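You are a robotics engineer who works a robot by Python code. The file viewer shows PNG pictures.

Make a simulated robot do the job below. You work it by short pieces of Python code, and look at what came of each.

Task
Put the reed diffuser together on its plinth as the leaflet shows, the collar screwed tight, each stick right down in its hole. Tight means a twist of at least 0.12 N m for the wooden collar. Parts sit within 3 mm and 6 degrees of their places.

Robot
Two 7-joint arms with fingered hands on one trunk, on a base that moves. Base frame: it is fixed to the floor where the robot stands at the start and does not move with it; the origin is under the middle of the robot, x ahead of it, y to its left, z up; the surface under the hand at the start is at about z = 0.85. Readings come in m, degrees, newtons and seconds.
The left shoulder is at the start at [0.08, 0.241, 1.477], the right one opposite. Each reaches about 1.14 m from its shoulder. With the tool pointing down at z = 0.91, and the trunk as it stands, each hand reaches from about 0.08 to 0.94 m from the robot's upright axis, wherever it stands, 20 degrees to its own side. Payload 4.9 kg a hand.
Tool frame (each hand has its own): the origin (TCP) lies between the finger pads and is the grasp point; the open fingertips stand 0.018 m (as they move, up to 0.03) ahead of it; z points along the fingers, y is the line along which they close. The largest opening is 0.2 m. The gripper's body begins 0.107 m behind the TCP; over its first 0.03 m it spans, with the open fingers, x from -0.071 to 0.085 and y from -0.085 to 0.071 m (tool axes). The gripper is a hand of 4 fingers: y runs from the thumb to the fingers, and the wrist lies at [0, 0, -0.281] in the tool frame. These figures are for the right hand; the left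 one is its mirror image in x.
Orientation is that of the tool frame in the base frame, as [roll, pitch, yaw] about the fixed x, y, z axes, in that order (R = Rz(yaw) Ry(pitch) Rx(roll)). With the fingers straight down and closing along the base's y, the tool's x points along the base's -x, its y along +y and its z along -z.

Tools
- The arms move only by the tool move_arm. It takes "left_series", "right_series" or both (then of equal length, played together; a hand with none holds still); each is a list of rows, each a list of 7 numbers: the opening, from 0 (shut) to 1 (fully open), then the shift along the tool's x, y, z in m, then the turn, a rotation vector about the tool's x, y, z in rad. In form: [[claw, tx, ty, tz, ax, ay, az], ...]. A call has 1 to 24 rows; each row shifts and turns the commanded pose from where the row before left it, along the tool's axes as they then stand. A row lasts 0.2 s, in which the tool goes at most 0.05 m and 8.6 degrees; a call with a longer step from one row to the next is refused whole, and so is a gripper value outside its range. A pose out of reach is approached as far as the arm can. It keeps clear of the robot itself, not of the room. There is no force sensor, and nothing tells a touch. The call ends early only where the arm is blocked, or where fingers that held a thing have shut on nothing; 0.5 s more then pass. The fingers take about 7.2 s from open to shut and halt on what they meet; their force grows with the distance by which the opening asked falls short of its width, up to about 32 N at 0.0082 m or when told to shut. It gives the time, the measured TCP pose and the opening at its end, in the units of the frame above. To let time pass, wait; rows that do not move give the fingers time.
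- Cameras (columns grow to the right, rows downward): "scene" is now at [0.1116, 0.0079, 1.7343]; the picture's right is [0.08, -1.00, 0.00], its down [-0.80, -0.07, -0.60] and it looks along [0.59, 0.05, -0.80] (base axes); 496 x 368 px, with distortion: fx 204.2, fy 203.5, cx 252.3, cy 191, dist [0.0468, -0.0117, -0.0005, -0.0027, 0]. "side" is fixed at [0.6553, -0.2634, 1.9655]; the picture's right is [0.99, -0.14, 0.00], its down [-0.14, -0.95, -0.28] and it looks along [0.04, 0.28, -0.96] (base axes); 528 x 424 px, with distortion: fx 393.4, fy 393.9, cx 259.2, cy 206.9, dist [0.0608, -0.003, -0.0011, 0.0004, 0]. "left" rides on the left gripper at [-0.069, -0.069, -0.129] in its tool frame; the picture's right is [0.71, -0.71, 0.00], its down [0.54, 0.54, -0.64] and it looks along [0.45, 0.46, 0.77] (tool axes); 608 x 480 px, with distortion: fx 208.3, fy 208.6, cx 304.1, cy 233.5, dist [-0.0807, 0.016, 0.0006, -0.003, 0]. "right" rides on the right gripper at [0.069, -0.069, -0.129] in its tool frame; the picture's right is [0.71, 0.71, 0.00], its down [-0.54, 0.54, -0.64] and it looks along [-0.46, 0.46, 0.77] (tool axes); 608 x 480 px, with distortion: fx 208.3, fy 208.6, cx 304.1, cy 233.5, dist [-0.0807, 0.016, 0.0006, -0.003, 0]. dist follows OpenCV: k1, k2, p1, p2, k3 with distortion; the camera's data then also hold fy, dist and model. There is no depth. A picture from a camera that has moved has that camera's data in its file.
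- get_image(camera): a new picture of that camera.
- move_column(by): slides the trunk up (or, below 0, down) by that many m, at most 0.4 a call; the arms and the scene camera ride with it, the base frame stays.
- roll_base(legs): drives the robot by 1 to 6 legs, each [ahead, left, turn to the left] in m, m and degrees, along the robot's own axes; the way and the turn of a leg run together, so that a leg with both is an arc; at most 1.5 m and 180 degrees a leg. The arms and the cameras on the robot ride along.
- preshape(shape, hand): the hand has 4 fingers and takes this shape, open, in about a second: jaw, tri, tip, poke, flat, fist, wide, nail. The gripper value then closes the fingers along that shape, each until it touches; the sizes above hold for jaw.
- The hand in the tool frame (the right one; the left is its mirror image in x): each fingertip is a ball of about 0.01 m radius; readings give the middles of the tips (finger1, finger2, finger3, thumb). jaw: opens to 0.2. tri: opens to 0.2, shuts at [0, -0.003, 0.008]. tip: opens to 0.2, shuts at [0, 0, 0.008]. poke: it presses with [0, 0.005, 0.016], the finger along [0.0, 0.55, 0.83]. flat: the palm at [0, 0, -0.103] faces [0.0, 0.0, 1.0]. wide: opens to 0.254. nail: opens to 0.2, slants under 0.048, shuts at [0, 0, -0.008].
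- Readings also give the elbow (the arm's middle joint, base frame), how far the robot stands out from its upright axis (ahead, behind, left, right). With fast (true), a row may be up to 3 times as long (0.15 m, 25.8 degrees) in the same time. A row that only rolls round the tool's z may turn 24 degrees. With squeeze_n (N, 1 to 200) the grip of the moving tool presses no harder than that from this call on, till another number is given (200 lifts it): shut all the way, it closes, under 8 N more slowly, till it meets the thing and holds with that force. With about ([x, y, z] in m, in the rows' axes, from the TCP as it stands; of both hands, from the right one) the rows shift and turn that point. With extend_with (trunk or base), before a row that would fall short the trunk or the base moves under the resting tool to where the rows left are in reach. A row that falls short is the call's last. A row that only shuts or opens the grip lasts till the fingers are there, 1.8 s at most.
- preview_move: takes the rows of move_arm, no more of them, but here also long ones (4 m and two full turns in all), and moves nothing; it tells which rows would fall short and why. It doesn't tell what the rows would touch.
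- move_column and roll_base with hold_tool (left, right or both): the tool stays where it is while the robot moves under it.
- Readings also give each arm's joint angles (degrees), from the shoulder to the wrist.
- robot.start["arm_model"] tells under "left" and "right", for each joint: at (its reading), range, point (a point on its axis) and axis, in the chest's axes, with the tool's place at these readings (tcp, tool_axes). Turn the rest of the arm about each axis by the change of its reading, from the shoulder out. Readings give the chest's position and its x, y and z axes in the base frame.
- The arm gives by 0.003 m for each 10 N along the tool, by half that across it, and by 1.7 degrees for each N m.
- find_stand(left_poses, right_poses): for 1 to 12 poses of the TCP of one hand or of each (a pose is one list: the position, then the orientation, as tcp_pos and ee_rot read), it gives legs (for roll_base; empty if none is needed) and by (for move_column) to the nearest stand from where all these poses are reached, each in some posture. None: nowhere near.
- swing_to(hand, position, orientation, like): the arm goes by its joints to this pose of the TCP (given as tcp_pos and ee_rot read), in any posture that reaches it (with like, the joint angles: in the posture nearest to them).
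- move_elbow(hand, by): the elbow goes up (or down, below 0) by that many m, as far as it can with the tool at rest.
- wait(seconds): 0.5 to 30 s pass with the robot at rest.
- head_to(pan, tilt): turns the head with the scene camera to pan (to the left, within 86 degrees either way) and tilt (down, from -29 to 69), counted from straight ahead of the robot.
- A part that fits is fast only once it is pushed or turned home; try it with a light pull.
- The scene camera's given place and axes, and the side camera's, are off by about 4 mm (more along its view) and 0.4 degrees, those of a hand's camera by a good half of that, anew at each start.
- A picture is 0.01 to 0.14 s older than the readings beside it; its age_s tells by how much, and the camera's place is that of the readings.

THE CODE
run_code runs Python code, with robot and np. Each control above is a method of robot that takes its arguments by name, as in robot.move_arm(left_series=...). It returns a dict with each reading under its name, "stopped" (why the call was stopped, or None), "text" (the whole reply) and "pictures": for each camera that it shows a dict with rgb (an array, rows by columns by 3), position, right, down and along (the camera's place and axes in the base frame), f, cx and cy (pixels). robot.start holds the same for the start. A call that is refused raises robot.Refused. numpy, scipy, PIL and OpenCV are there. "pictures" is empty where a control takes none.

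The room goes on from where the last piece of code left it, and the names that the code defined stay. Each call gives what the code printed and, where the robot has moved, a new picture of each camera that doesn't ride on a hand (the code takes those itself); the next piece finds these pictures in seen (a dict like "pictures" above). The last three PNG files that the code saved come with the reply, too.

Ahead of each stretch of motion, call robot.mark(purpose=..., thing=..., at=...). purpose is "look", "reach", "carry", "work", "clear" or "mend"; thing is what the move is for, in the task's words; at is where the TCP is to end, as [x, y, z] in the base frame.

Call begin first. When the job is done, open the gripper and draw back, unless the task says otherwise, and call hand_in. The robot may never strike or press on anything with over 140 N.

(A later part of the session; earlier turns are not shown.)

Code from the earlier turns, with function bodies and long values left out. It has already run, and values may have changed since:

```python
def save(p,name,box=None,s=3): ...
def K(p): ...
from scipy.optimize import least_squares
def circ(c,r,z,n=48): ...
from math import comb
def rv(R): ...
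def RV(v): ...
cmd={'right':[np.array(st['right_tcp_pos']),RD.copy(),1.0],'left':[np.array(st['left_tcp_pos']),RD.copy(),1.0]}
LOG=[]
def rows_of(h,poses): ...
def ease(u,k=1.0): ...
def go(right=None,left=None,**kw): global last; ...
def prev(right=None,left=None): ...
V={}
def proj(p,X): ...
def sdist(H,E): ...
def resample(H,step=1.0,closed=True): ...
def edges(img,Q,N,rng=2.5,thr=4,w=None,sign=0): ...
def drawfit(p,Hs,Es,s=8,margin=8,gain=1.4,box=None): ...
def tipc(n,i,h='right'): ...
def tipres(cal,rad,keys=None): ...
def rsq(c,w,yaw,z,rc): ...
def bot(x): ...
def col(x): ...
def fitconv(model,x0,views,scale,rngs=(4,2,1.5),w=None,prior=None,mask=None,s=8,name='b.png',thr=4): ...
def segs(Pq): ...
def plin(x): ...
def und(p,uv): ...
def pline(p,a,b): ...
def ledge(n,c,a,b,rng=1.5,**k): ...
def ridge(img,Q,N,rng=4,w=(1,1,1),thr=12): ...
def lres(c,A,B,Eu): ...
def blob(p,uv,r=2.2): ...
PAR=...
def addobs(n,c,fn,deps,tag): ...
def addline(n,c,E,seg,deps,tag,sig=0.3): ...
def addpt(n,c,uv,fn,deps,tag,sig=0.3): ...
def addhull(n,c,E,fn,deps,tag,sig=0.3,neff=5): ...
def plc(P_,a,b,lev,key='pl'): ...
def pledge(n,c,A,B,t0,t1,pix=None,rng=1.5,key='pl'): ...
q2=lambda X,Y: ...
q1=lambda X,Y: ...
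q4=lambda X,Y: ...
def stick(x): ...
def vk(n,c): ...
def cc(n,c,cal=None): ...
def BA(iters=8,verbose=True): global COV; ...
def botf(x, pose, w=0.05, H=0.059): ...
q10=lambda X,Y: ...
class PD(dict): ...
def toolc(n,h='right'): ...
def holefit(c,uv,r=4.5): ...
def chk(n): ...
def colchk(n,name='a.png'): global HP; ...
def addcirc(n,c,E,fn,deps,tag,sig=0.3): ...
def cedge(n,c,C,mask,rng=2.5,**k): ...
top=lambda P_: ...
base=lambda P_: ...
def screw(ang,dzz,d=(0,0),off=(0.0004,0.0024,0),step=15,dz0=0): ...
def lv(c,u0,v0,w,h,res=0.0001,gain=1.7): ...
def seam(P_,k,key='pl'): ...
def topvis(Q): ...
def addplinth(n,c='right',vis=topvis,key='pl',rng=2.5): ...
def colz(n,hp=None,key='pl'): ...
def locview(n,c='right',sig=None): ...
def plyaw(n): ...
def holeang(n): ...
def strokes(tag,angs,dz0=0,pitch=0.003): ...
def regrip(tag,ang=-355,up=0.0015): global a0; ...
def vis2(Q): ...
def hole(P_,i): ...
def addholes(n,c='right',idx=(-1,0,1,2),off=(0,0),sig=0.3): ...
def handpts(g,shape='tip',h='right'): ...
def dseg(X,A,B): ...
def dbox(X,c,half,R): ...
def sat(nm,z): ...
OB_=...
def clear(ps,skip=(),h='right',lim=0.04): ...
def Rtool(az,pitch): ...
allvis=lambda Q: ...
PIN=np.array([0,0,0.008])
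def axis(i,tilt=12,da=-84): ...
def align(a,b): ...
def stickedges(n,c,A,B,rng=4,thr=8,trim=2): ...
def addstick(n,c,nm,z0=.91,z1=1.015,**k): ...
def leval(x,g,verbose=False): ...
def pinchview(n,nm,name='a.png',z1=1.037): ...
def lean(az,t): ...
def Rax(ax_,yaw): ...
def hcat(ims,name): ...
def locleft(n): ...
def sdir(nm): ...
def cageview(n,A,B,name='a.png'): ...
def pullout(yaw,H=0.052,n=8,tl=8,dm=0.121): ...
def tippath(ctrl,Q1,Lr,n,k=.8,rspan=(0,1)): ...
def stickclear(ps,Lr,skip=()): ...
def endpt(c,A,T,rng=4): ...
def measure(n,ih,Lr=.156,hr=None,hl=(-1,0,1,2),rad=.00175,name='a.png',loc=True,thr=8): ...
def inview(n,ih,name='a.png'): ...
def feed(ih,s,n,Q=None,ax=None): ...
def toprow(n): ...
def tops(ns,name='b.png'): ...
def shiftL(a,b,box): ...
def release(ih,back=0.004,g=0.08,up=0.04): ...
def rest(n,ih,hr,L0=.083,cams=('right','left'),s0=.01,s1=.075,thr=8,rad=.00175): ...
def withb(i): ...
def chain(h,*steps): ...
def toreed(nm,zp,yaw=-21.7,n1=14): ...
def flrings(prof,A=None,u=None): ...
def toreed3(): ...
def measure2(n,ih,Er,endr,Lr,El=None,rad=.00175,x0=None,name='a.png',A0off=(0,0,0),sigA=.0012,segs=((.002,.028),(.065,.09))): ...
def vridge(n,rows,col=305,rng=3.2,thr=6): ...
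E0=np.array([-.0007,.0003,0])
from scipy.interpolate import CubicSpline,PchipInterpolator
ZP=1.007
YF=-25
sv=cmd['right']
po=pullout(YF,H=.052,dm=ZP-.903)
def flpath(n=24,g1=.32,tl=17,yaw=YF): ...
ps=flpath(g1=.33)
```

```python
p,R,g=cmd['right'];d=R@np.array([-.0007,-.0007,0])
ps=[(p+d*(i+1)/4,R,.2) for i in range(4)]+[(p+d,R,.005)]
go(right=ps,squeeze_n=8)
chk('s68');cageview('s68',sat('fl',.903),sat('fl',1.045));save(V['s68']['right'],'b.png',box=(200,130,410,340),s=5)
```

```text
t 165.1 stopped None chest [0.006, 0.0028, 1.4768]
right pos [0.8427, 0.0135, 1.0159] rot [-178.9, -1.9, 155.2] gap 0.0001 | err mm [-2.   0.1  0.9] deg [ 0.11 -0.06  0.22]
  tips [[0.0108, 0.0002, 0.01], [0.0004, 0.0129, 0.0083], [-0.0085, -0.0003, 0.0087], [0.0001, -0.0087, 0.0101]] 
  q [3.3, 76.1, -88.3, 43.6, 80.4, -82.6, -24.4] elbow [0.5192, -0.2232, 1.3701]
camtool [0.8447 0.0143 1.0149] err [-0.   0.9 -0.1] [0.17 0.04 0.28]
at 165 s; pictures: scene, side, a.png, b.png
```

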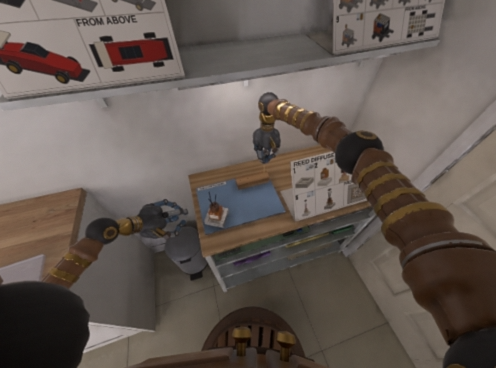

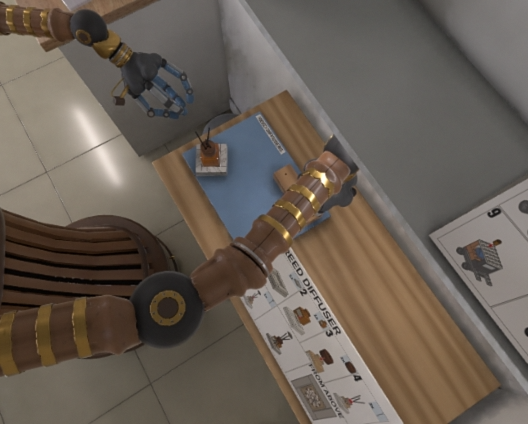

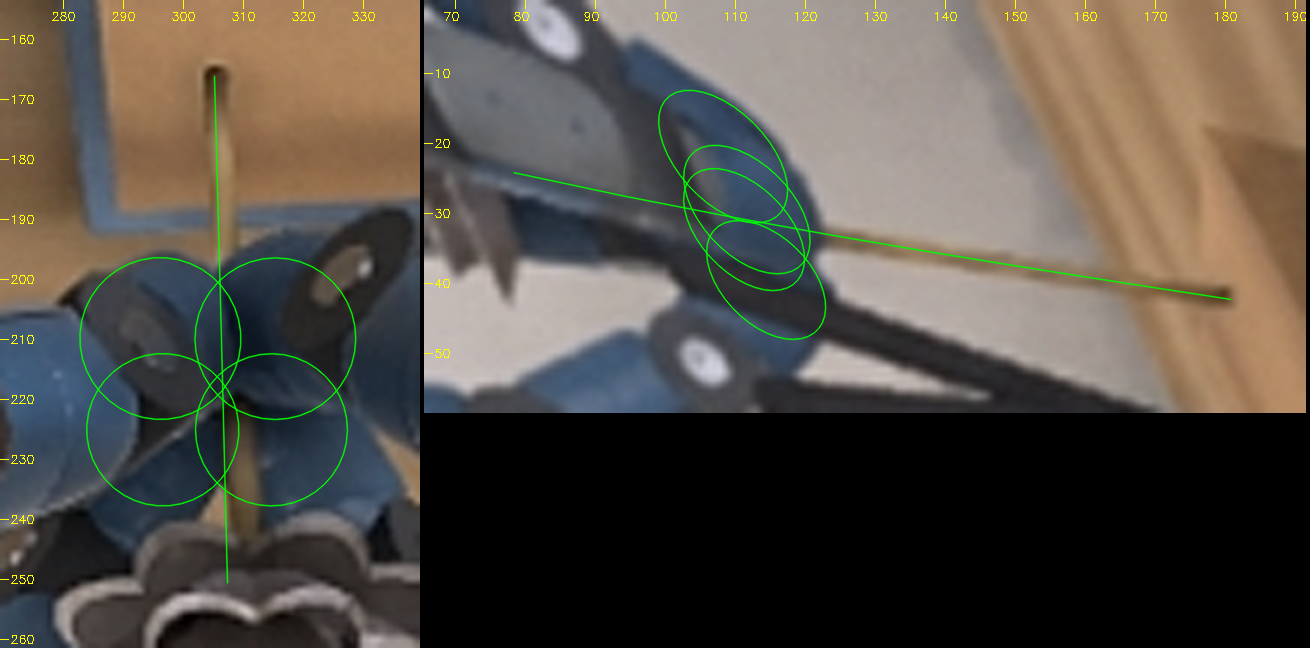

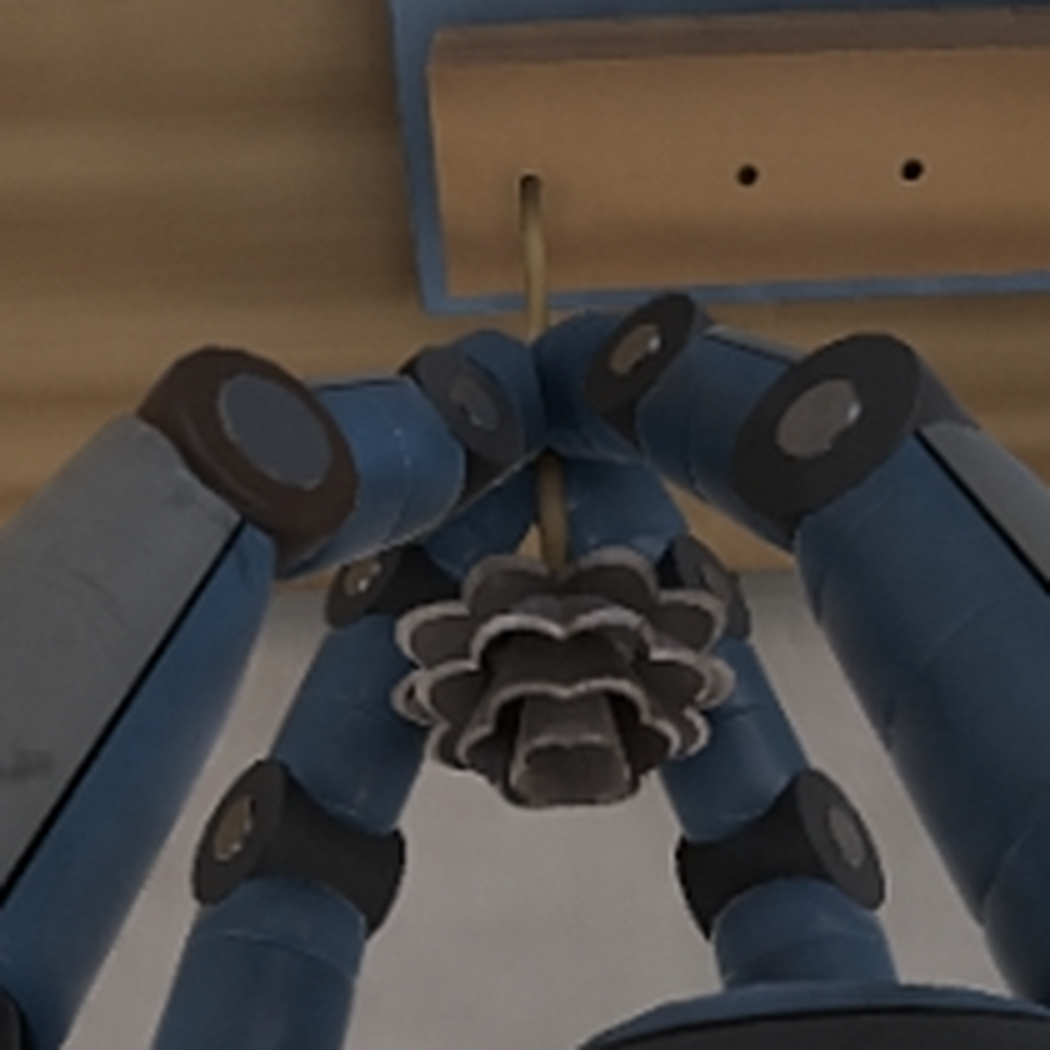

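```python
for r in LOG[-34:]:
    if r['right_finger_gap']<.004 and r['right_shape']=='jaw': print(r['t'],np.round(r['right_tcp_pos'],3),r['right_finger_gap'],np.round(np.array(r['right_fingertips'])*1e3,1).tolist())
LF=ZP-.8675
po=pullout(YF,H=.052,dm=ZP-.903,tl=5);clear(po,skip=('fl','flhead'),lim=.08)
for q,Q,g in po: print(np.round(q+Q@PIN,4),np.round(q+Q@(PIN+[0,0,LF]),4),'%.1f'%np.degrees(np.arccos(-Q[2,2])))
```

```text
106.1 [0.78  0.138 1.032] 0.0 [[9.5, -0.1, 8.8], [0.2, 9.7, 9.2], [-9.0, -0.5, 9.3], [0.2, -8.7, 7.5]]
108.1 [0.762 0.133 1.085] 0.0 [[8.8, -0.1, 9.7], [0.2, 9.7, 9.2], [-9.0, -0.5, 9.3], [0.4, -7.2, 9.0]]
111.5 [0.577 0.184 1.144] 0.0 [[10.2, -0.4, 8.8], [0.2, 9.7, 9.2], [-9.0, -0.5, 9.3], [0.4, -7.2, 9.0]]
113.2 [0.579 0.189 1.122] 0.0 [[8.9, 0.0, 9.1], [0.2, 8.2, 9.7], [-9.0, -0.5, 9.3], [-0.2, -8.4, 9.3]]
114.8 [0.579 0.196 1.09 ] 0.0 [[10.1, -0.7, 9.5], [-0.1, 10.1, 9.5], [-9.0, -0.5, 9.3], [0.1, -8.4, 8.4]]
116.6 [0.583 0.204 1.046] 0.0 [[10.1, -0.7, 9.5], [-0.1, 10.1, 9.5], [-9.0, -0.5, 9.3], [0.1, -8.4, 8.4]]
117.2 [0.582 0.205 1.045] 0.0 [[10.1, -0.7, 9.5], [-0.1, 10.1, 9.5], [-9.0, -0.5, 9.3], [0.1, -8.4, 8.4]]
125.0 [0.802 0.101 1.022] 0.0 [[10.2, -0.3, 8.3], [-0.2, 9.9, 9.4], [-7.9, -0.3, 9.4], [0.3, -6.9, 8.1]]
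130.3 [0.592 0.234 1.136] 0.0 [[9.8, 0.3, 8.8], [-0.2, 9.9, 9.4], [-7.9, -0.3, 9.4], [0.3, -6.9, 8.1]]
131.3 [0.592 0.236 1.124] 0.0 [[9.8, 0.3, 8.8], [-0.2, 9.9, 9.4], [-8.0, 1.3, 9.2], [0.3, -6.9, 8.1]]
133.0 [0.599 0.239 1.085] 0.0 [[10.0, 0.8, 8.0], [0.5, 9.6, 7.8], [-7.9, -0.6, 8.3], [0.3, -6.9, 8.1]]
135.1 [0.59  0.233 1.035] 0.0 [[10.5, 0.0, 8.1], [0.5, 9.6, 7.8], [-7.9, -0.6, 8.3], [0.3, -6.9, 8.1]]
143.3 [0.819 0.065 1.033] 0.0 [[9.3, -0.1, 9.0], [-0.2, 9.0, 9.6], [-10.1, -0.5, 8.0], [0.7, -8.6, 8.4]]
148.4 [0.545 0.239 1.142] 0.0 [[9.3, -0.1, 9.0], [-0.2, 9.0, 9.6], [-10.1, -0.5, 8.0], [0.7, -8.6, 8.4]]
149.7 [0.55  0.243 1.133] 0.0 [[9.3, -0.1, 9.0], [-0.2, 9.0, 9.6], [-10.1, -0.5, 8.0], [0.7, -8.6, 8.4]]
151.6 [0.555 0.236 1.086] 0.0 [[9.3, -0.1, 9.0], [-0.2, 9.0, 9.6], [-10.3, 0.3, 9.2], [0.4, -8.7, 9.0]]
153.8 [0.559 0.226 1.045] 0.0 [[9.3, -0.1, 9.0], [-0.2, 9.0, 9.6], [-9.1, -0.2, 7.3], [-0.3, -9.1, 8.0]]
165.1 [0.843 0.014 1.016] 0.0001 [[10.8, 0.2, 10.0], [0.4, 12.9, 8.3], [-8.5, -0.3, 8.7], [0.1, -8.7, 10.1]]
{'shelf': (0.0247, 5, 'body'), 'leaf': (0.0645, 7, 'th')}
[0.8445 0.0134 1.0114] [0.8391 0.0126 0.872 ] 2.2
[0.8445 0.0134 1.0176] [0.8394 0.0127 0.8782] 2.1
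[0.844  0.0133 1.025 ] [0.8398 0.0127 0.8856] 1.8
[0.8425 0.013  1.0331] [0.8402 0.0128 0.8936] 1.0
[0.8398 0.0126 1.0411] [0.8403 0.0128 0.9016] 0.3
[0.8357 0.0119 1.0484] [0.8401 0.0128 0.909 ] 1.9
[0.831  0.0111 1.0544] [0.8396 0.0127 0.9152] 3.6
[0.8269 0.0104 1.0585] [0.8389 0.0126 0.9195] 5.0
at 165 s; pictures: none, as the robot has not moved
```

```python
H=hole(PAR,-1)
robot.mark(purpose='carry',thing='flower stick',at=[float(H[0]),float(H[1]),1.075])
go(right=po,squeeze_n=8)
chk('s69');p_,R_=toolc('s69')
cageview('s69',p_+R_@(PIN+[0,0,LF]),p_+R_@(PIN-[0,0,.04]));save(V['s69']['right'],'b.png',box=(200,130,410,340),s=5)
```

```text
t 167.1 stopped None chest [0.0055, 0.002, 1.4755]
right pos [0.8253, 0.0085, 1.0699] rot [177.2, 4.1, 155.0] gap 0.0001 | err mm [-0.9 -1.8  3.5] deg [-0.07  0.03  0.1 ]
  tips [[0.0102, -0.0008, 0.0079], [0.0011, 0.0121, 0.0078], [-0.0081, 0.0016, 0.0083], [0.0004, -0.0061, 0.0076]] 
  q [13.3, 78.9, -89.8, 65.9, 76.2, -81.9, -11.7] elbow [0.5158, -0.3033, 1.3933]
camtool [0.8253 0.009  1.0707] err [-0.9 -1.3  4.3] [-0.14  0.05  0.2 ]
at 167 s; pictures: scene, side, a.png, b.png
```

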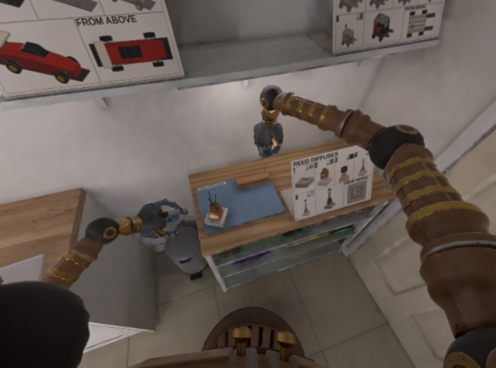

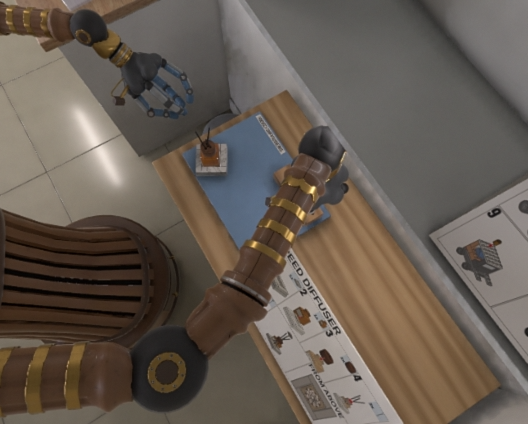

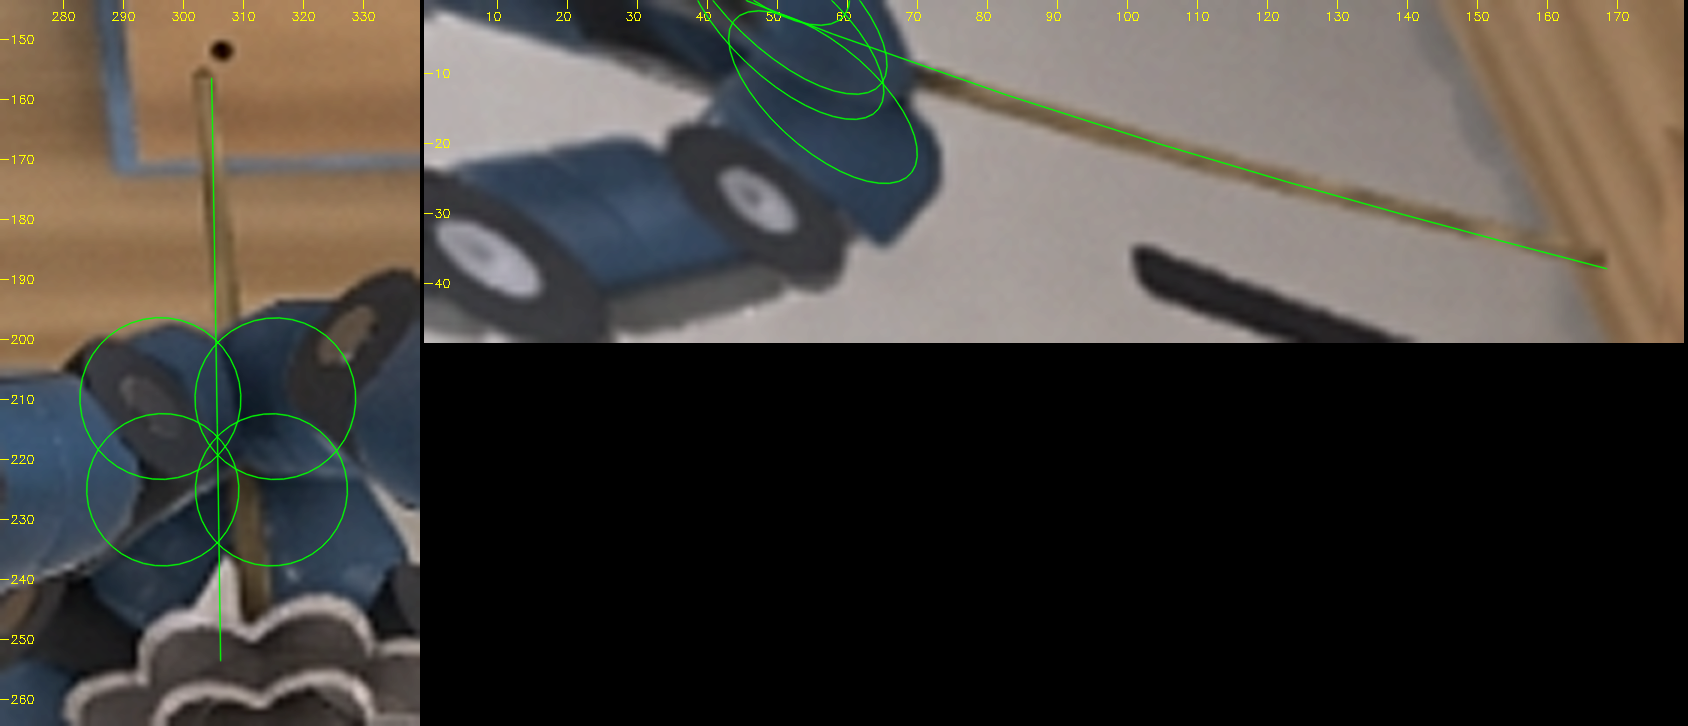

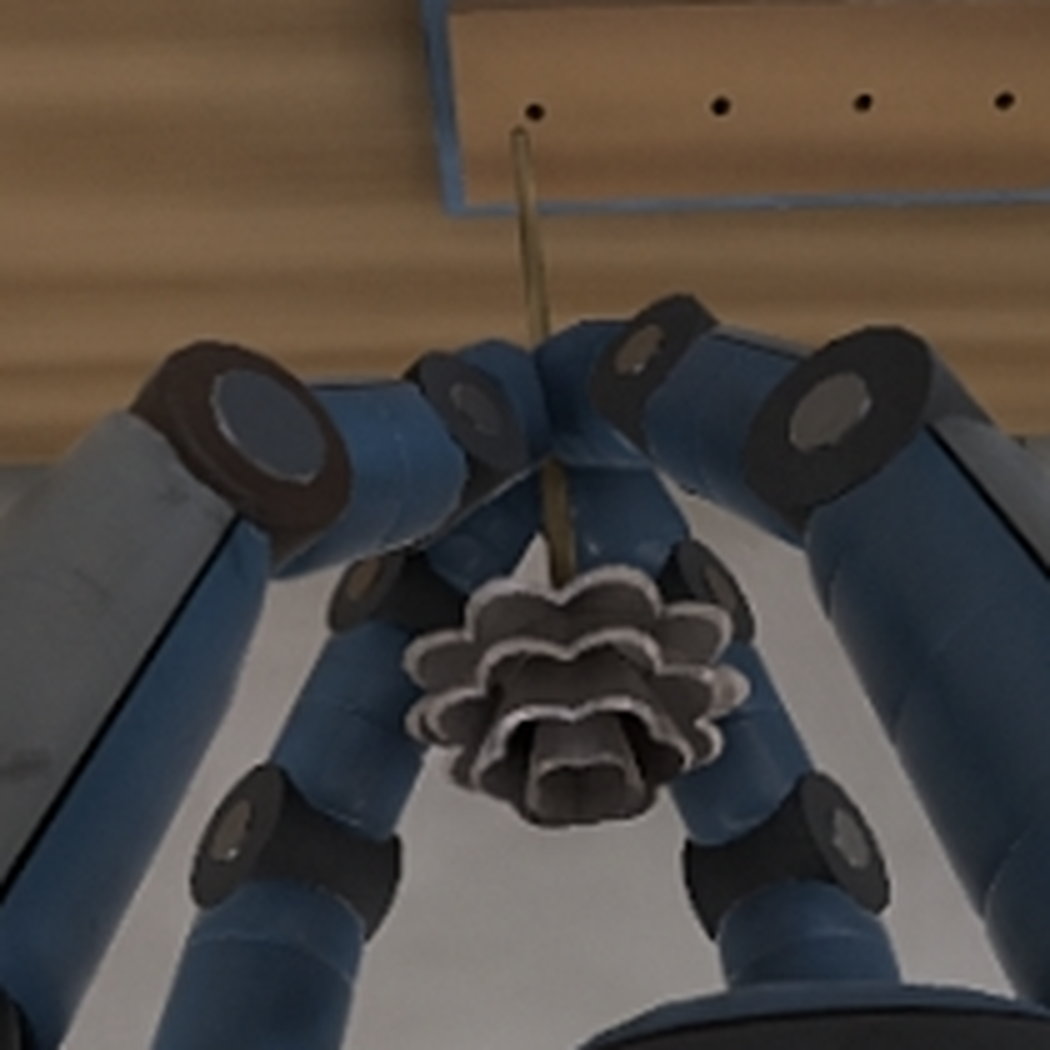

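```python
At=np.array([.0010,.0027,.008]);Tt=np.array([-.0012,-.0018,.008+LF])
def flpose(tip,yaw,At,Tt,ax=np.array([0,0,1.])):
    Q0=Rax(ax,yaw);u=Q0@(At-Tt);u/=np.linalg.norm(u);Q=align(u,ax)@Q0
    return tip-Q@Tt-E0,Q
def flcarry(ctrl,Q1,n,k=.8,rspan=(0,1)):
    p0,R0,g=cmd['right'];C=np.array([p0+R0@Tt]+[np.array(c_)-E0 for c_ in ctrl]);m=len(C)-1;w=rv(R0.T@Q1);out=[]
    for i in range(1,n+1):
        u=ease(i/n,k);q=sum(comb(m,j)*u**j*(1-u)**(m-j)*C[j] for j in range(m+1));Q=R0@RV(w*np.clip((u-rspan[0])/(rspan[1]-rspan[0]),0,1));out.append((q-Q@Tt,Q,g))
    return out
q1,Q1=flpose(H+[0,0,.02],-15,At,Tt)
ps=flcarry([[.77,.05,.925],[.66,.17,1.05],H+[0,0,.11],H+[0,0,.09],H+[0,0,.05],H+[0,0,.02]],Q1,22,k=.7,rspan=(.25,.8))
for q,Q,g in ps:
    X=q+(At+np.linspace(0,1,40)[:,None]*(Tt-At))@Q.T
    print(np.round(X[-1],4),{k:round(float(OB_[k](X).min()-.0015),4) for k in('b0','b1','b2','rack')},end=' ');clear([(q,Q,g)],skip=('fl','flhead'),lim=.06)
prev(ps)
```

```text
[0.8317 0.015  0.9206] {'b0': 0.2987, 'b1': 0.3101, 'b2': 0.3235, 'rack': 0.0151} {'shelf': (0.0283, 0, 'body')}
[0.8202 0.0228 0.924 ] {'b0': 0.285, 'b1': 0.2966, 'b2': 0.3101, 'rack': 0.0185} {'shelf': (0.0285, 0, 'body')}
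[0.8048 0.0343 0.9307] {'b0': 0.2661, 'b1': 0.2779, 'b2': 0.2914, 'rack': 0.0252} {'shelf': (0.0268, 0, 'body')}
[0.7855 0.0497 0.9413] {'b0': 0.2423, 'b1': 0.2542, 'b2': 0.2676, 'rack': 0.036} {'shelf': (0.0224, 0, 'body')}
[0.7629 0.0686 0.9556] {'b0': 0.2141, 'b1': 0.226, 'b2': 0.2394, 'rack': 0.0529} {'shelf': (0.0154, 0, 'body')}
[0.7378 0.0902 0.9726] {'b0': 0.1825, 'b1': 0.1945, 'b2': 0.2078, 'rack': 0.0741} {'shelf': (0.0075, 0, 'body')}
[0.7114 0.1131 0.9909] {'b0': 0.1495, 'b1': 0.1614, 'b2': 0.1746, 'rack': 0.0972} {'shelf': (0.022, 0, 'body')}
[0.6852 0.1358 1.0087] {'b0': 0.117, 'b1': 0.1287, 'b2': 0.1434, 'rack': 0.1213} {'shelf': (0.0339, 0, 'body')}
[0.6605 0.1569 1.0243] {'b0': 0.0863, 'b1': 0.0979, 'b2': 0.1143, 'rack': 0.1482} {'shelf': (0.0449, 0, 'body')}
[0.6384 0.1755 1.0366] {'b0': 0.0591, 'b1': 0.0705, 'b2': 0.0884, 'rack': 0.1736} {'shelf': (0.0512, 0, 'body')}
[0.6199 0.1907 1.0446] {'b0': 0.0368, 'b1': 0.0482, 'b2': 0.0666, 'rack': 0.1946} {'shelf': (0.0542, 0, 'body')}
[0.6053 0.2023 1.0482] {'b0': 0.0204, 'b1': 0.0316, 'b2': 0.0491, 'rack': 0.2098} {'shelf': (0.0586, 0, 'body')}
[0.5946 0.2107 1.0478] {'b0': 0.0109, 'b1': 0.0213, 'b2': 0.0359, 'rack': 0.2192} {}
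[0.5874 0.2162 1.0438] {'b0': 0.0087, 'b1': 0.016, 'b2': 0.0265, 'rack': 0.2235} {}
[0.5829 0.2195 1.0374] {'b0': 0.0093, 'b1': 0.0136, 'b2': 0.02, 'rack': 0.224} {}
[0.5804 0.2213 1.0294] {'b0': 0.0097, 'b1': 0.012, 'b2': 0.0156, 'rack': 0.2218} {}
[0.5792 0.2221 1.0208] {'b0': 0.0092, 'b1': 0.0105, 'b2': 0.0127, 'rack': 0.2183} {}
[0.5788 0.2225 1.0125] {'b0': 0.0083, 'b1': 0.0091, 'b2': 0.0106, 'rack': 0.2145} {}
[0.5786 0.2226 1.005 ] {'b0': 0.0073, 'b1': 0.0079, 'b2': 0.009, 'rack': 0.211} {}
[0.5786 0.2226 0.9987] {'b0': 0.0064, 'b1': 0.007, 'b2': 0.0078, 'rack': 0.2081} {}
[0.5786 0.2226 0.9939] {'b0': 0.0058, 'b1': 0.0063, 'b2': 0.0069, 'rack': 0.206} {}
[0.5786 0.2226 0.9906] {'b0': 0.0054, 'b1': 0.006, 'b2': 0.0063, 'rack': 0.2046} {}
every row is in reach
right fingertips at the last pose, as now bent (base frame): [[0.568, 0.221, 1.131], [0.581, 0.23, 1.131], [0.586, 0.218, 1.13], [0.576, 0.213, 1.13]]
at 167 s; pictures: scene, side
```

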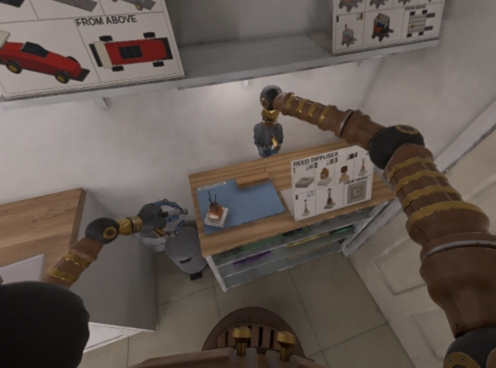

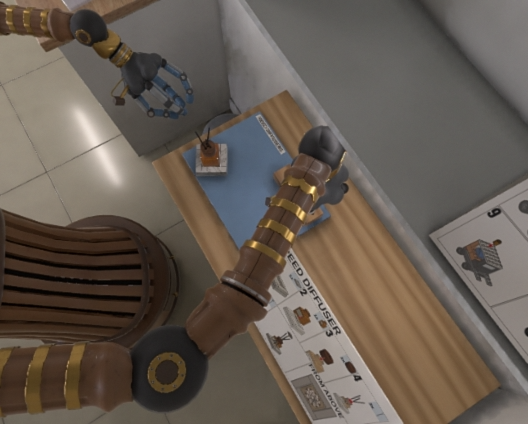

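```python
ps=flcarry([[.72,.03,.918],[.63,.16,1.0],H+[.02,-.002,.125],H+[0,0,.09],H+[0,0,.05],H+[0,0,.02]],Q1,23,k=.8,rspan=(.25,.8))
for q,Q,g in ps:
    X=q+(At+np.linspace(0,1,40)[:,None]*(Tt-At))@Q.T
    print(np.round(X[-1],4),{k:round(float(OB_[k](X).min()-.0015),4) for k in('b0','b1','b2','rack','bottle')},end=' ');clear([(q,Q,g)],skip=('fl','flhead'),lim=.06)
print(max(np.linalg.norm(r[1:4]) for r in rows_of('right',ps)))
```

```text
[0.83   0.0122 0.9196] {'b0': 0.299, 'b1': 0.3108, 'b2': 0.3239, 'rack': 0.0141, 'bottle': 0.2665} {'shelf': (0.0304, 0, 'body'), 'leaf': (0.0591, 0, 'th')}
[0.8152 0.0162 0.9206] {'b0': 0.2851, 'b1': 0.2976, 'b2': 0.3101, 'rack': 0.0151, 'bottle': 0.2525} {'shelf': (0.0347, 0, 'body'), 'leaf': (0.053, 0, 'th')}
[0.796  0.0235 0.9236] {'b0': 0.2658, 'b1': 0.2792, 'b2': 0.2912, 'rack': 0.0186, 'bottle': 0.2334} {'shelf': (0.0386, 0, 'body'), 'leaf': (0.0519, 0, 'th')}
[0.7735 0.0349 0.9294] {'b0': 0.2418, 'b1': 0.2562, 'b2': 0.2675, 'rack': 0.0313, 'bottle': 0.2101} {'shelf': (0.0405, 0, 'body')}
[0.749  0.0505 0.9387] {'b0': 0.2141, 'b1': 0.2293, 'b2': 0.2398, 'rack': 0.0493, 'bottle': 0.184} {'shelf': (0.0393, 0, 'body')}
[0.7238 0.0699 0.9516] {'b0': 0.1835, 'b1': 0.1996, 'b2': 0.2093, 'rack': 0.0694, 'bottle': 0.1578} {'shelf': (0.0346, 0, 'body')}
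[0.699  0.0921 0.9674] {'b0': 0.1517, 'b1': 0.1683, 'b2': 0.1775, 'rack': 0.0904, 'bottle': 0.1354} {'shelf': (0.0424, 0, 'body')}
[0.6757 0.1154 0.9849] {'b0': 0.1206, 'b1': 0.1376, 'b2': 0.146, 'rack': 0.1114, 'bottle': 0.1081} {'shelf': (0.0521, 0, 'body')}
[0.6547 0.1384 1.0026] {'b0': 0.0913, 'b1': 0.1085, 'b2': 0.1179, 'rack': 0.1349, 'bottle': 0.0825} {'shelf': (0.0591, 0, 'body')}
[0.6364 0.1596 1.0188] {'b0': 0.0649, 'b1': 0.0821, 'b2': 0.0933, 'rack': 0.1598, 'bottle': 0.068} {}
[0.621  0.178  1.0319] {'b0': 0.0427, 'b1': 0.0595, 'b2': 0.0724, 'rack': 0.1822, 'bottle': 0.0656} {}
[0.6086 0.1928 1.0408] {'b0': 0.0253, 'b1': 0.0416, 'b2': 0.0555, 'rack': 0.2001, 'bottle': 0.0698} {}
[0.5989 0.204  1.0451] {'b0': 0.0137, 'b1': 0.0284, 'b2': 0.0422, 'rack': 0.2126, 'bottle': 0.0736} {}
[0.5916 0.2118 1.0449] {'b0': 0.0085, 'b1': 0.0199, 'b2': 0.0322, 'rack': 0.2199, 'bottle': 0.0734} {}
[0.5864 0.2169 1.0409] {'b0': 0.0083, 'b1': 0.0152, 'b2': 0.0248, 'rack': 0.2227, 'bottle': 0.0694} {}
[0.583  0.2199 1.0342] {'b0': 0.0091, 'b1': 0.0128, 'b2': 0.0193, 'rack': 0.2222, 'bottle': 0.0627} {}
[0.5808 0.2215 1.026 ] {'b0': 0.0092, 'b1': 0.0111, 'b2': 0.0153, 'rack': 0.2197, 'bottle': 0.0545} {}
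[0.5795 0.2222 1.0175] {'b0': 0.0086, 'b1': 0.0098, 'b2': 0.0123, 'rack': 0.2164, 'bottle': 0.046} {}
[0.5789 0.2225 1.0095] {'b0': 0.0077, 'b1': 0.0085, 'b2': 0.0102, 'rack': 0.2129, 'bottle': 0.038} {}
[0.5787 0.2226 1.0025] {'b0': 0.0069, 'b1': 0.0075, 'b2': 0.0086, 'rack': 0.2098, 'bottle': 0.031} {}
[0.5786 0.2226 0.997 ] {'b0': 0.0062, 'b1': 0.0067, 'b2': 0.0075, 'rack': 0.2073, 'bottle': 0.0255} {}
[0.5786 0.2226 0.993 ] {'b0': 0.0057, 'b1': 0.0062, 'b2': 0.0068, 'rack': 0.2056, 'bottle': 0.0215} {}
[0.5786 0.2226 0.9906] {'b0': 0.0054, 'b1': 0.006, 'b2': 0.0063, 'rack': 0.2046, 'bottle': 0.0191} {}
0.036756975048187555
at 167 s; pictures: none, as the robot has not moved
```

```python
go(right=ps,squeeze_n=8)
chk('s70');inview('s70',-1,'b.png')
try: A,T,u,hgt,off=measure('s70',-1,LF,hr=(),hl=(),rad=.0015,thr=4)
except Exception as e: print('measure',repr(e))
```

```text
t 172.0 stopped None chest [0.0051, 0.0027, 1.476]
right pos [0.5777, 0.2169, 1.1385] rot [177.9, -1.0, 165.1] gap 0.0001 | err mm [-1.2 -2.5  0.4] deg [0.27 0.03 0.08]
  tips [[0.01, 0.0008, 0.0088], [0.0011, 0.0121, 0.0078], [-0.0081, 0.0016, 0.0083], [-0.0013, -0.0064, 0.0072]] 
  q [1.0, 80.4, -86.5, 89.8, 80.7, -91.1, 13.2] elbow [0.5188, -0.2067, 1.4036]
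camtool [0.5772 0.2187 1.1379] err [-1.7 -0.7 -0.2] [0.08 0.06 0.11]
len 0.1338 tip in tool [  5.5   0.3 141.6] height 0.0262 off mm [-6.67  3.01  0.  ] angle to axis 3.3 res [-0.1  1.8  0.2 -1.9  0.6 -0. ] 15 103
at 172 s; pictures: scene, side, b.png, a.png
```

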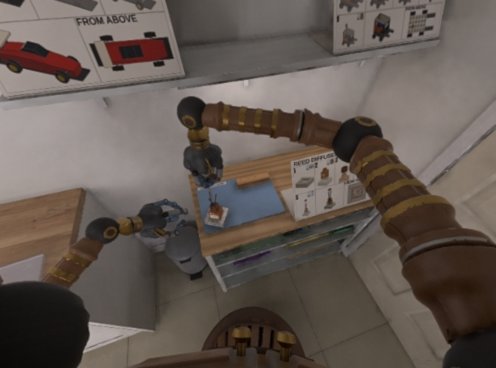

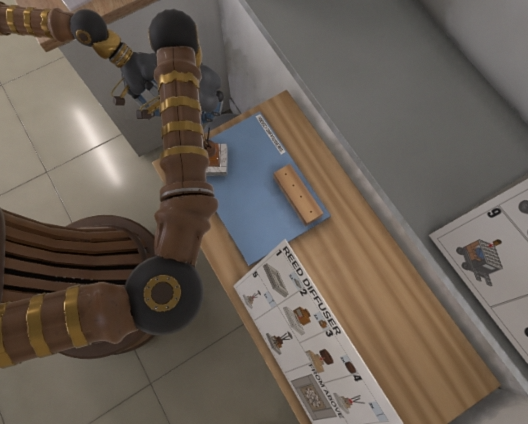

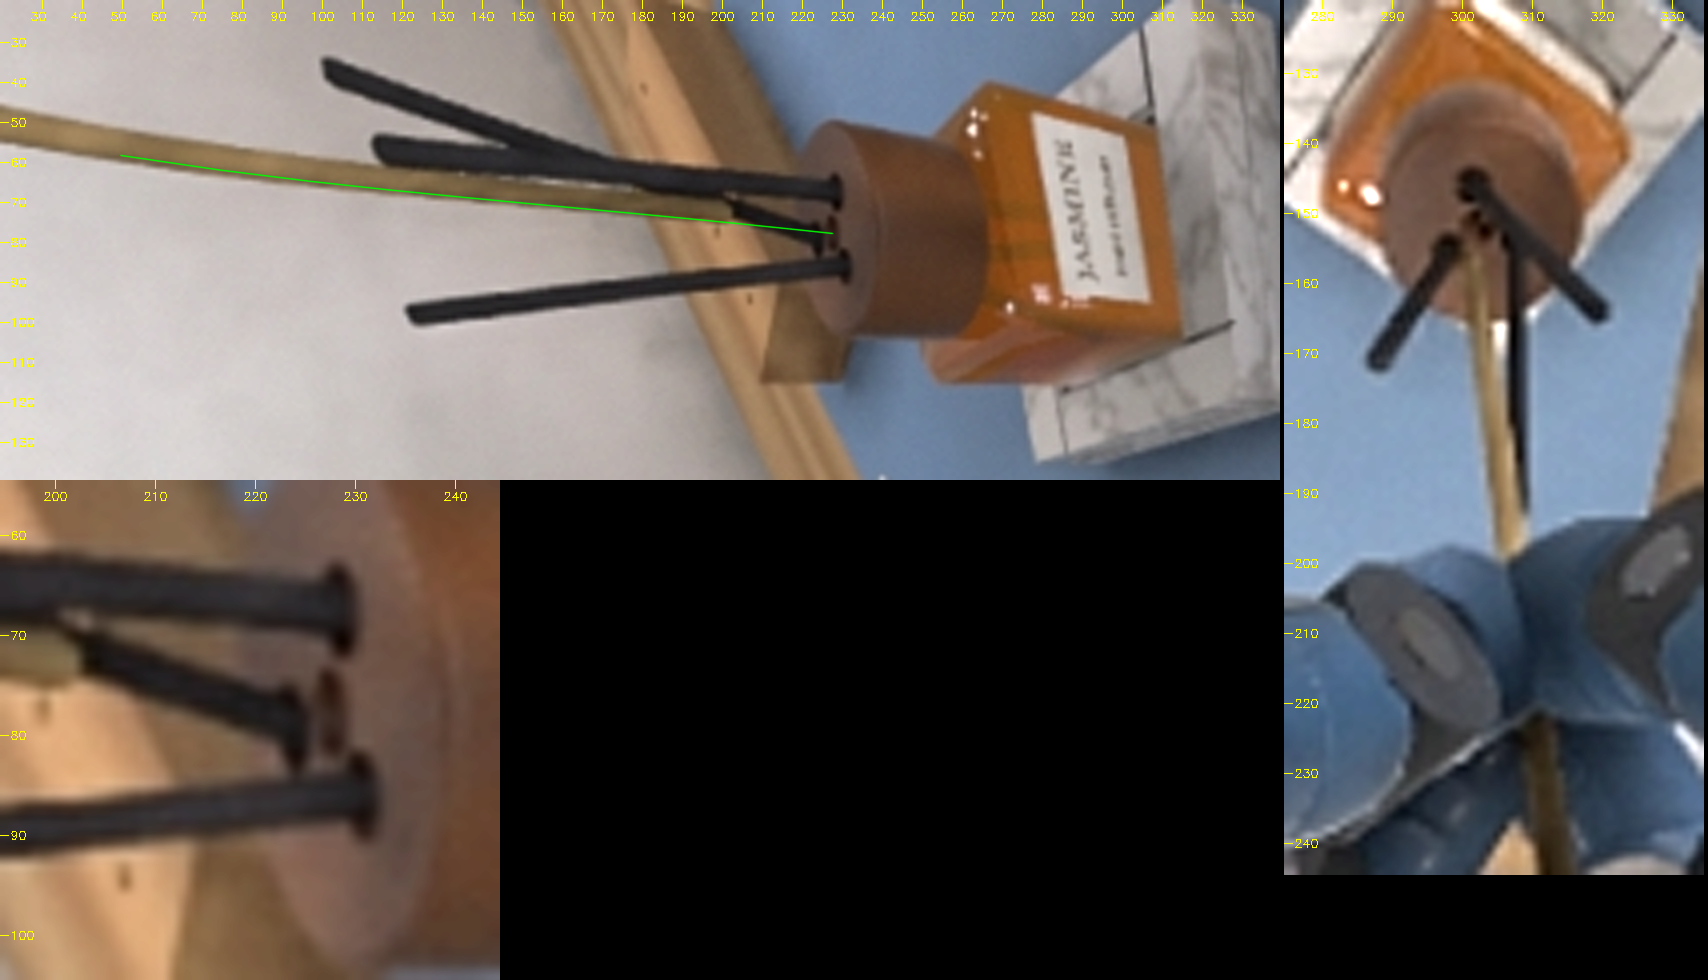

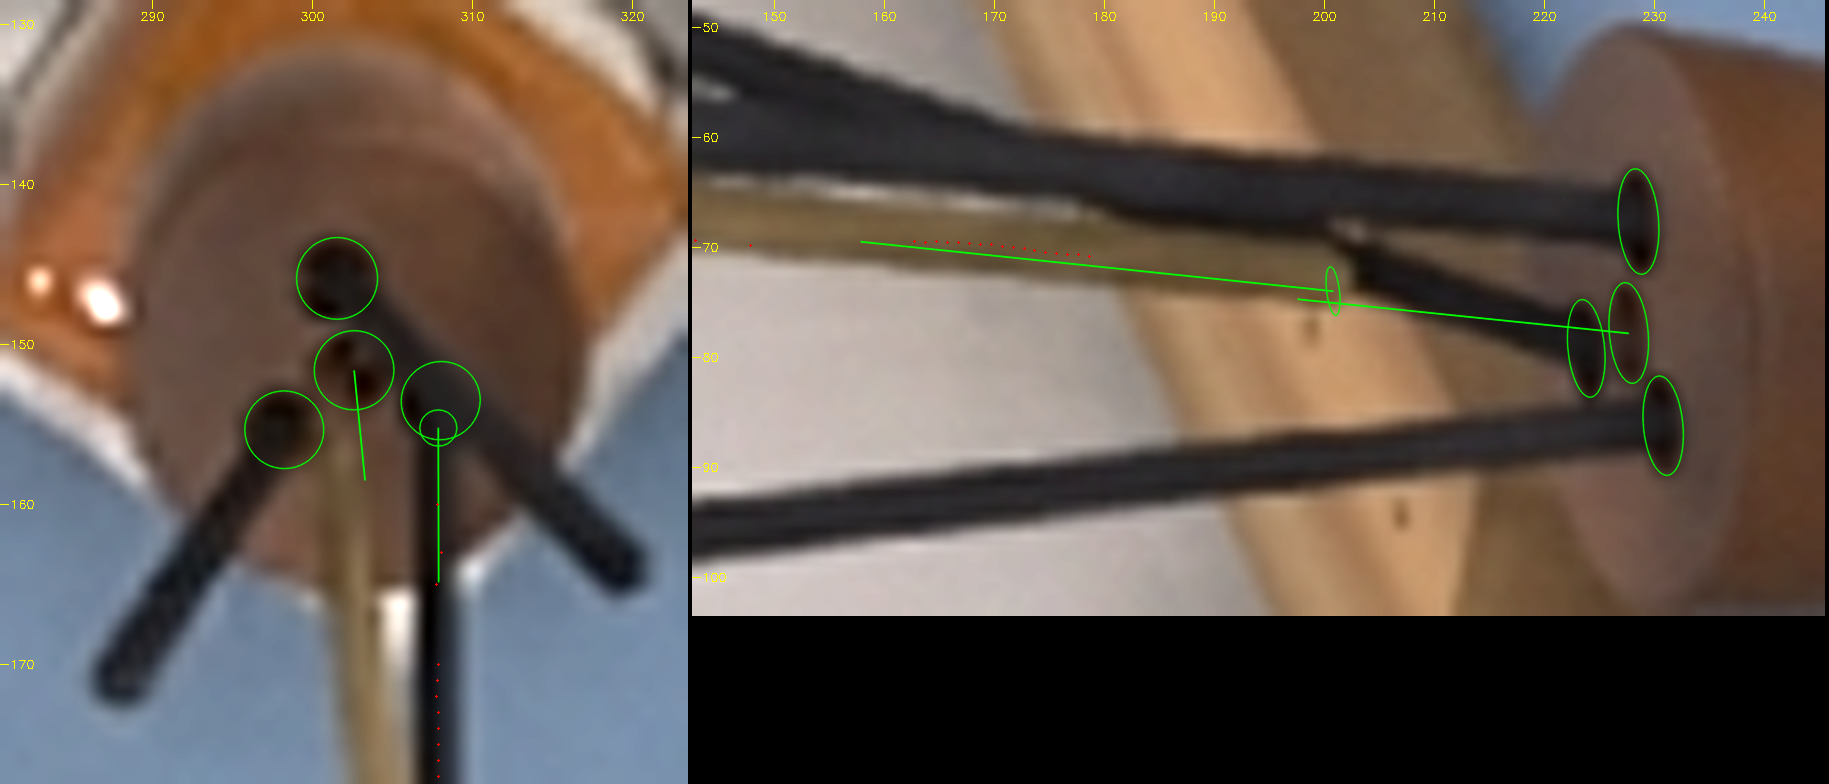

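```python
def tanline(c,A,B,n=14,rng=7):
    im=np.array(c['rgb']).astype(np.float32);from scipy.ndimage import map_coordinates as mc
    uv=proj(c,A+np.linspace(0,1,n)[:,None]*(B-A));d=np.gradient(uv,axis=0);d/=np.linalg.norm(d,axis=1)[:,None];out=[]
    for q,t in zip(uv,d):
        nn=np.array([-t[1],t[0]]);s=np.arange(-rng,rng+.01,.1)
        if q[0]<3 or q[1]<3: continue
        pr=np.mean([[mc(im[...,k],[(q[1]+a*t[1]+s*nn[1]),(q[0]+a*t[0]+s*nn[0])],order=1) for k in range(3)] for a in(-1,0,1)],0)
        y=pr[1]-pr[2]-.5*np.maximum(0,pr[0]-pr[1]-.75*(pr[1]-pr[2]));j=y.argmax()
        if y[j]<14: continue
        lo=(y[j]+y[:j+1].min())/2;hi=(y[j]+y[j:].min())/2;a=j
        while a>0 and y[a]>lo:a-=1
        b=j
        while b<len(s)-1 and y[b]>hi:b+=1
        out.append(q+nn*(s[a]+s[b])/2)
    return np.array(out)
def flfit(n,endr,endl,sr=(.03,.10),sl=(.035,.11),Lr=LF):
    cr,cl=cc(n,'right'),cc(n,'left');p_,R_=toolc(n);A0=p_+R_@At;x=np.r_[A0,p_+R_@Tt]
    for it in range(2):
        A,T=x[:3],x[3:];u=(A-T)/np.linalg.norm(A-T)
        Er=tanline(cr,T+u*sr[0],T+u*sr[1],rng=4);El=tanline(cl,T+u*sl[0],T+u*sl[1],rng=8);Ur,Ul=und(cr,Er),und(cl,El)
        def f(x):
            A,T=x[:3],x[3:];o=[lres(cr,A,T,Ur)*np.sqrt(4/len(Er))/.3,lres(cl,A,T,Ul)*np.sqrt(4/len(El))/.3,(A-A0)/.001,[(np.linalg.norm(A-T)-Lr)/.003]]
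            if endr is not None:o.append((proj(cr,[T])[0]-endr)/[.3,.8])
            if endl is not None:o.append((proj(cl,[T])[0]-endl)/[.5,.3])
            return np.concatenate(o)
        s=least_squares(f,x,x_scale=1e-3,loss='soft_l1');x=s.x
    A,T=x[:3],x[3:];u=(A-T)/np.linalg.norm(A-T);H=hole(PAR,-1)
    print('len %.4f'%np.linalg.norm(A-T),'pinch in tool',np.round(R_.T@(A-p_)*1e3,1),'tip in tool',np.round(R_.T@(T-p_)*1e3,1),'tip-H',np.round((T-H)*1e3,2),'pinch-H',np.round((A-H)*1e3,2),'tilt %.1f'%np.degrees(np.arccos(u[2])),np.round(s.fun[-8:],1))
    hcat([drawfit(c,[proj(c,circ(hole(PAR,i),.0035,H[2])) for i in (-1,0,1,2)]+[proj(c,T+circ((0,0),.0015,0,16)),proj(c,T+np.outer(np.linspace(0,.1,9),u))],[E],s=s_,margin=10,gain=1.6) for c,E,s_ in ((cr,Er,12),(cl,El,7))],'a.png')
    return A,T
A,T=flfit('s70',np.array([301.6,155.8]),np.array([202.0,71.9]))
```

```text
len 0.1380 pinch in tool [1.7 3.3 7.9] tip in tool [ -2.4  -3.4 145.7] tip-H [-0.04 -2.46 21.82] pinch-H [ -1.16   0.05 159.84] tilt 1.1 [-0.5  0.8  0.1 -0.5 -0.1  0.7  0.   0.7]
at 172 s; pictures: a.png
```

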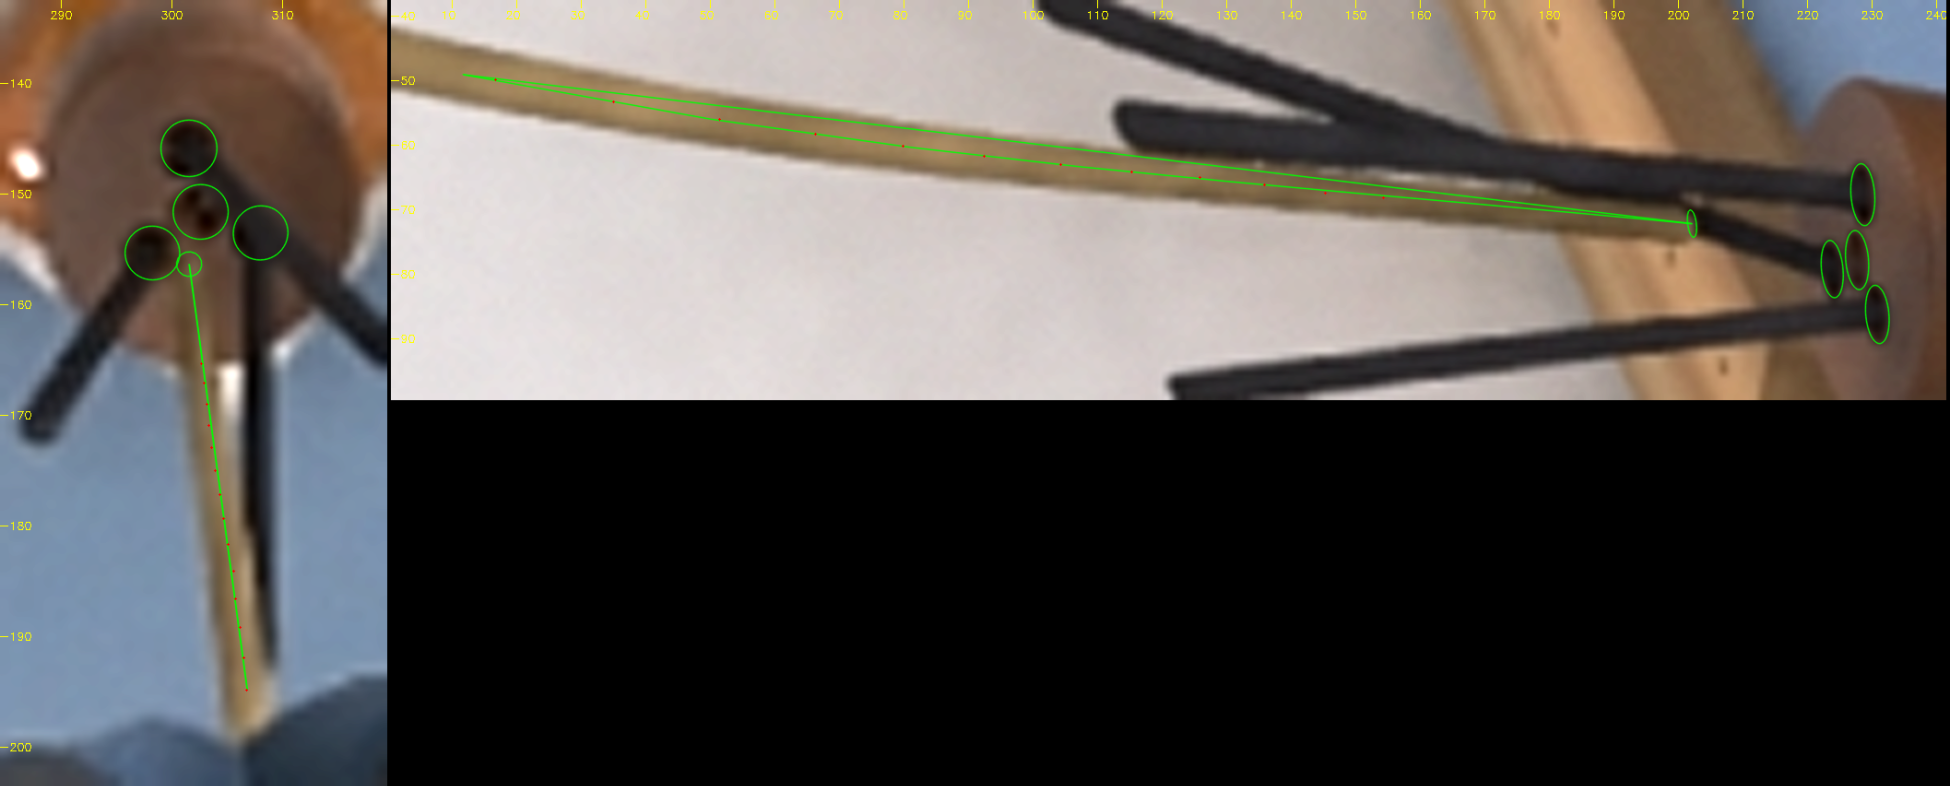

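```python
def flcorr(A,T,target,n):
    p,R,g=cmd['right'];u=(A-T)/np.linalg.norm(A-T);dR=align(u,np.array([0,0,1.]));w=rv(dR);t0=p+R@Tt;d=target-T;out=[]
    for i in range(1,n+1):
        s=ease(i/n,.5);sl=min(1,s/.7);Q=RV(w*sl)@R;out.append((t0+d*[sl,sl,s]-Q@Tt,Q,g))
    return out
p_,R_=toolc('s70');At=R_.T@(A-p_);Tt=R_.T@(T-p_);LF=float(np.linalg.norm(A-T))
ps=flcorr(A,T,H+[0,0,.004],5)
go(right=ps,squeeze_n=8)
chk('s71');locleft('s71')
for it in range(2):
    addplinth('s71','right',vis=lambda Q:Q[:,1]<180,key='pl3',rng=2);locview('s71')
A,T=flfit('s71',None,None,sr=(.045,.10),sl=(.05,.125));inview('s71',-1,'b.png')
```

```text
t 173.3 stopped None chest [0.0052, 0.0028, 1.476]
right pos [0.578, 0.2192, 1.1203] rot [177.5, -1.4, 165.2] gap 0.0001 | err mm [-2.1 -0.1  0.1] deg [-0.28 -0.15  0.17]
  tips [[0.01, 0.0008, 0.0088], [0.0011, 0.0121, 0.0078], [-0.0081, 0.0016, 0.0083], [-0.0013, -0.0064, 0.0072]] 
  q [1.2, 78.9, -87.1, 89.3, 79.5, -89.8, 12.5] elbow [0.5169, -0.2081, 1.3892]
camtool [0.5787 0.219  1.1207] err [-1.4 -0.2  0.5] [-0.28 -0.09 -0.  ]
len 0.1395 pinch in tool [2.  3.2 7.9] tip in tool [ -3.   -3.2 147.2] tip-H [0.94 0.07 2.84] pinch-H [ -0.38   0.75 142.33] tilt 0.6 [-0.3  0.1 -0.3 -0.2 -0.4  0.  -0.  -0. ]
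at 173 s; pictures: scene, side, a.png, b.png
```

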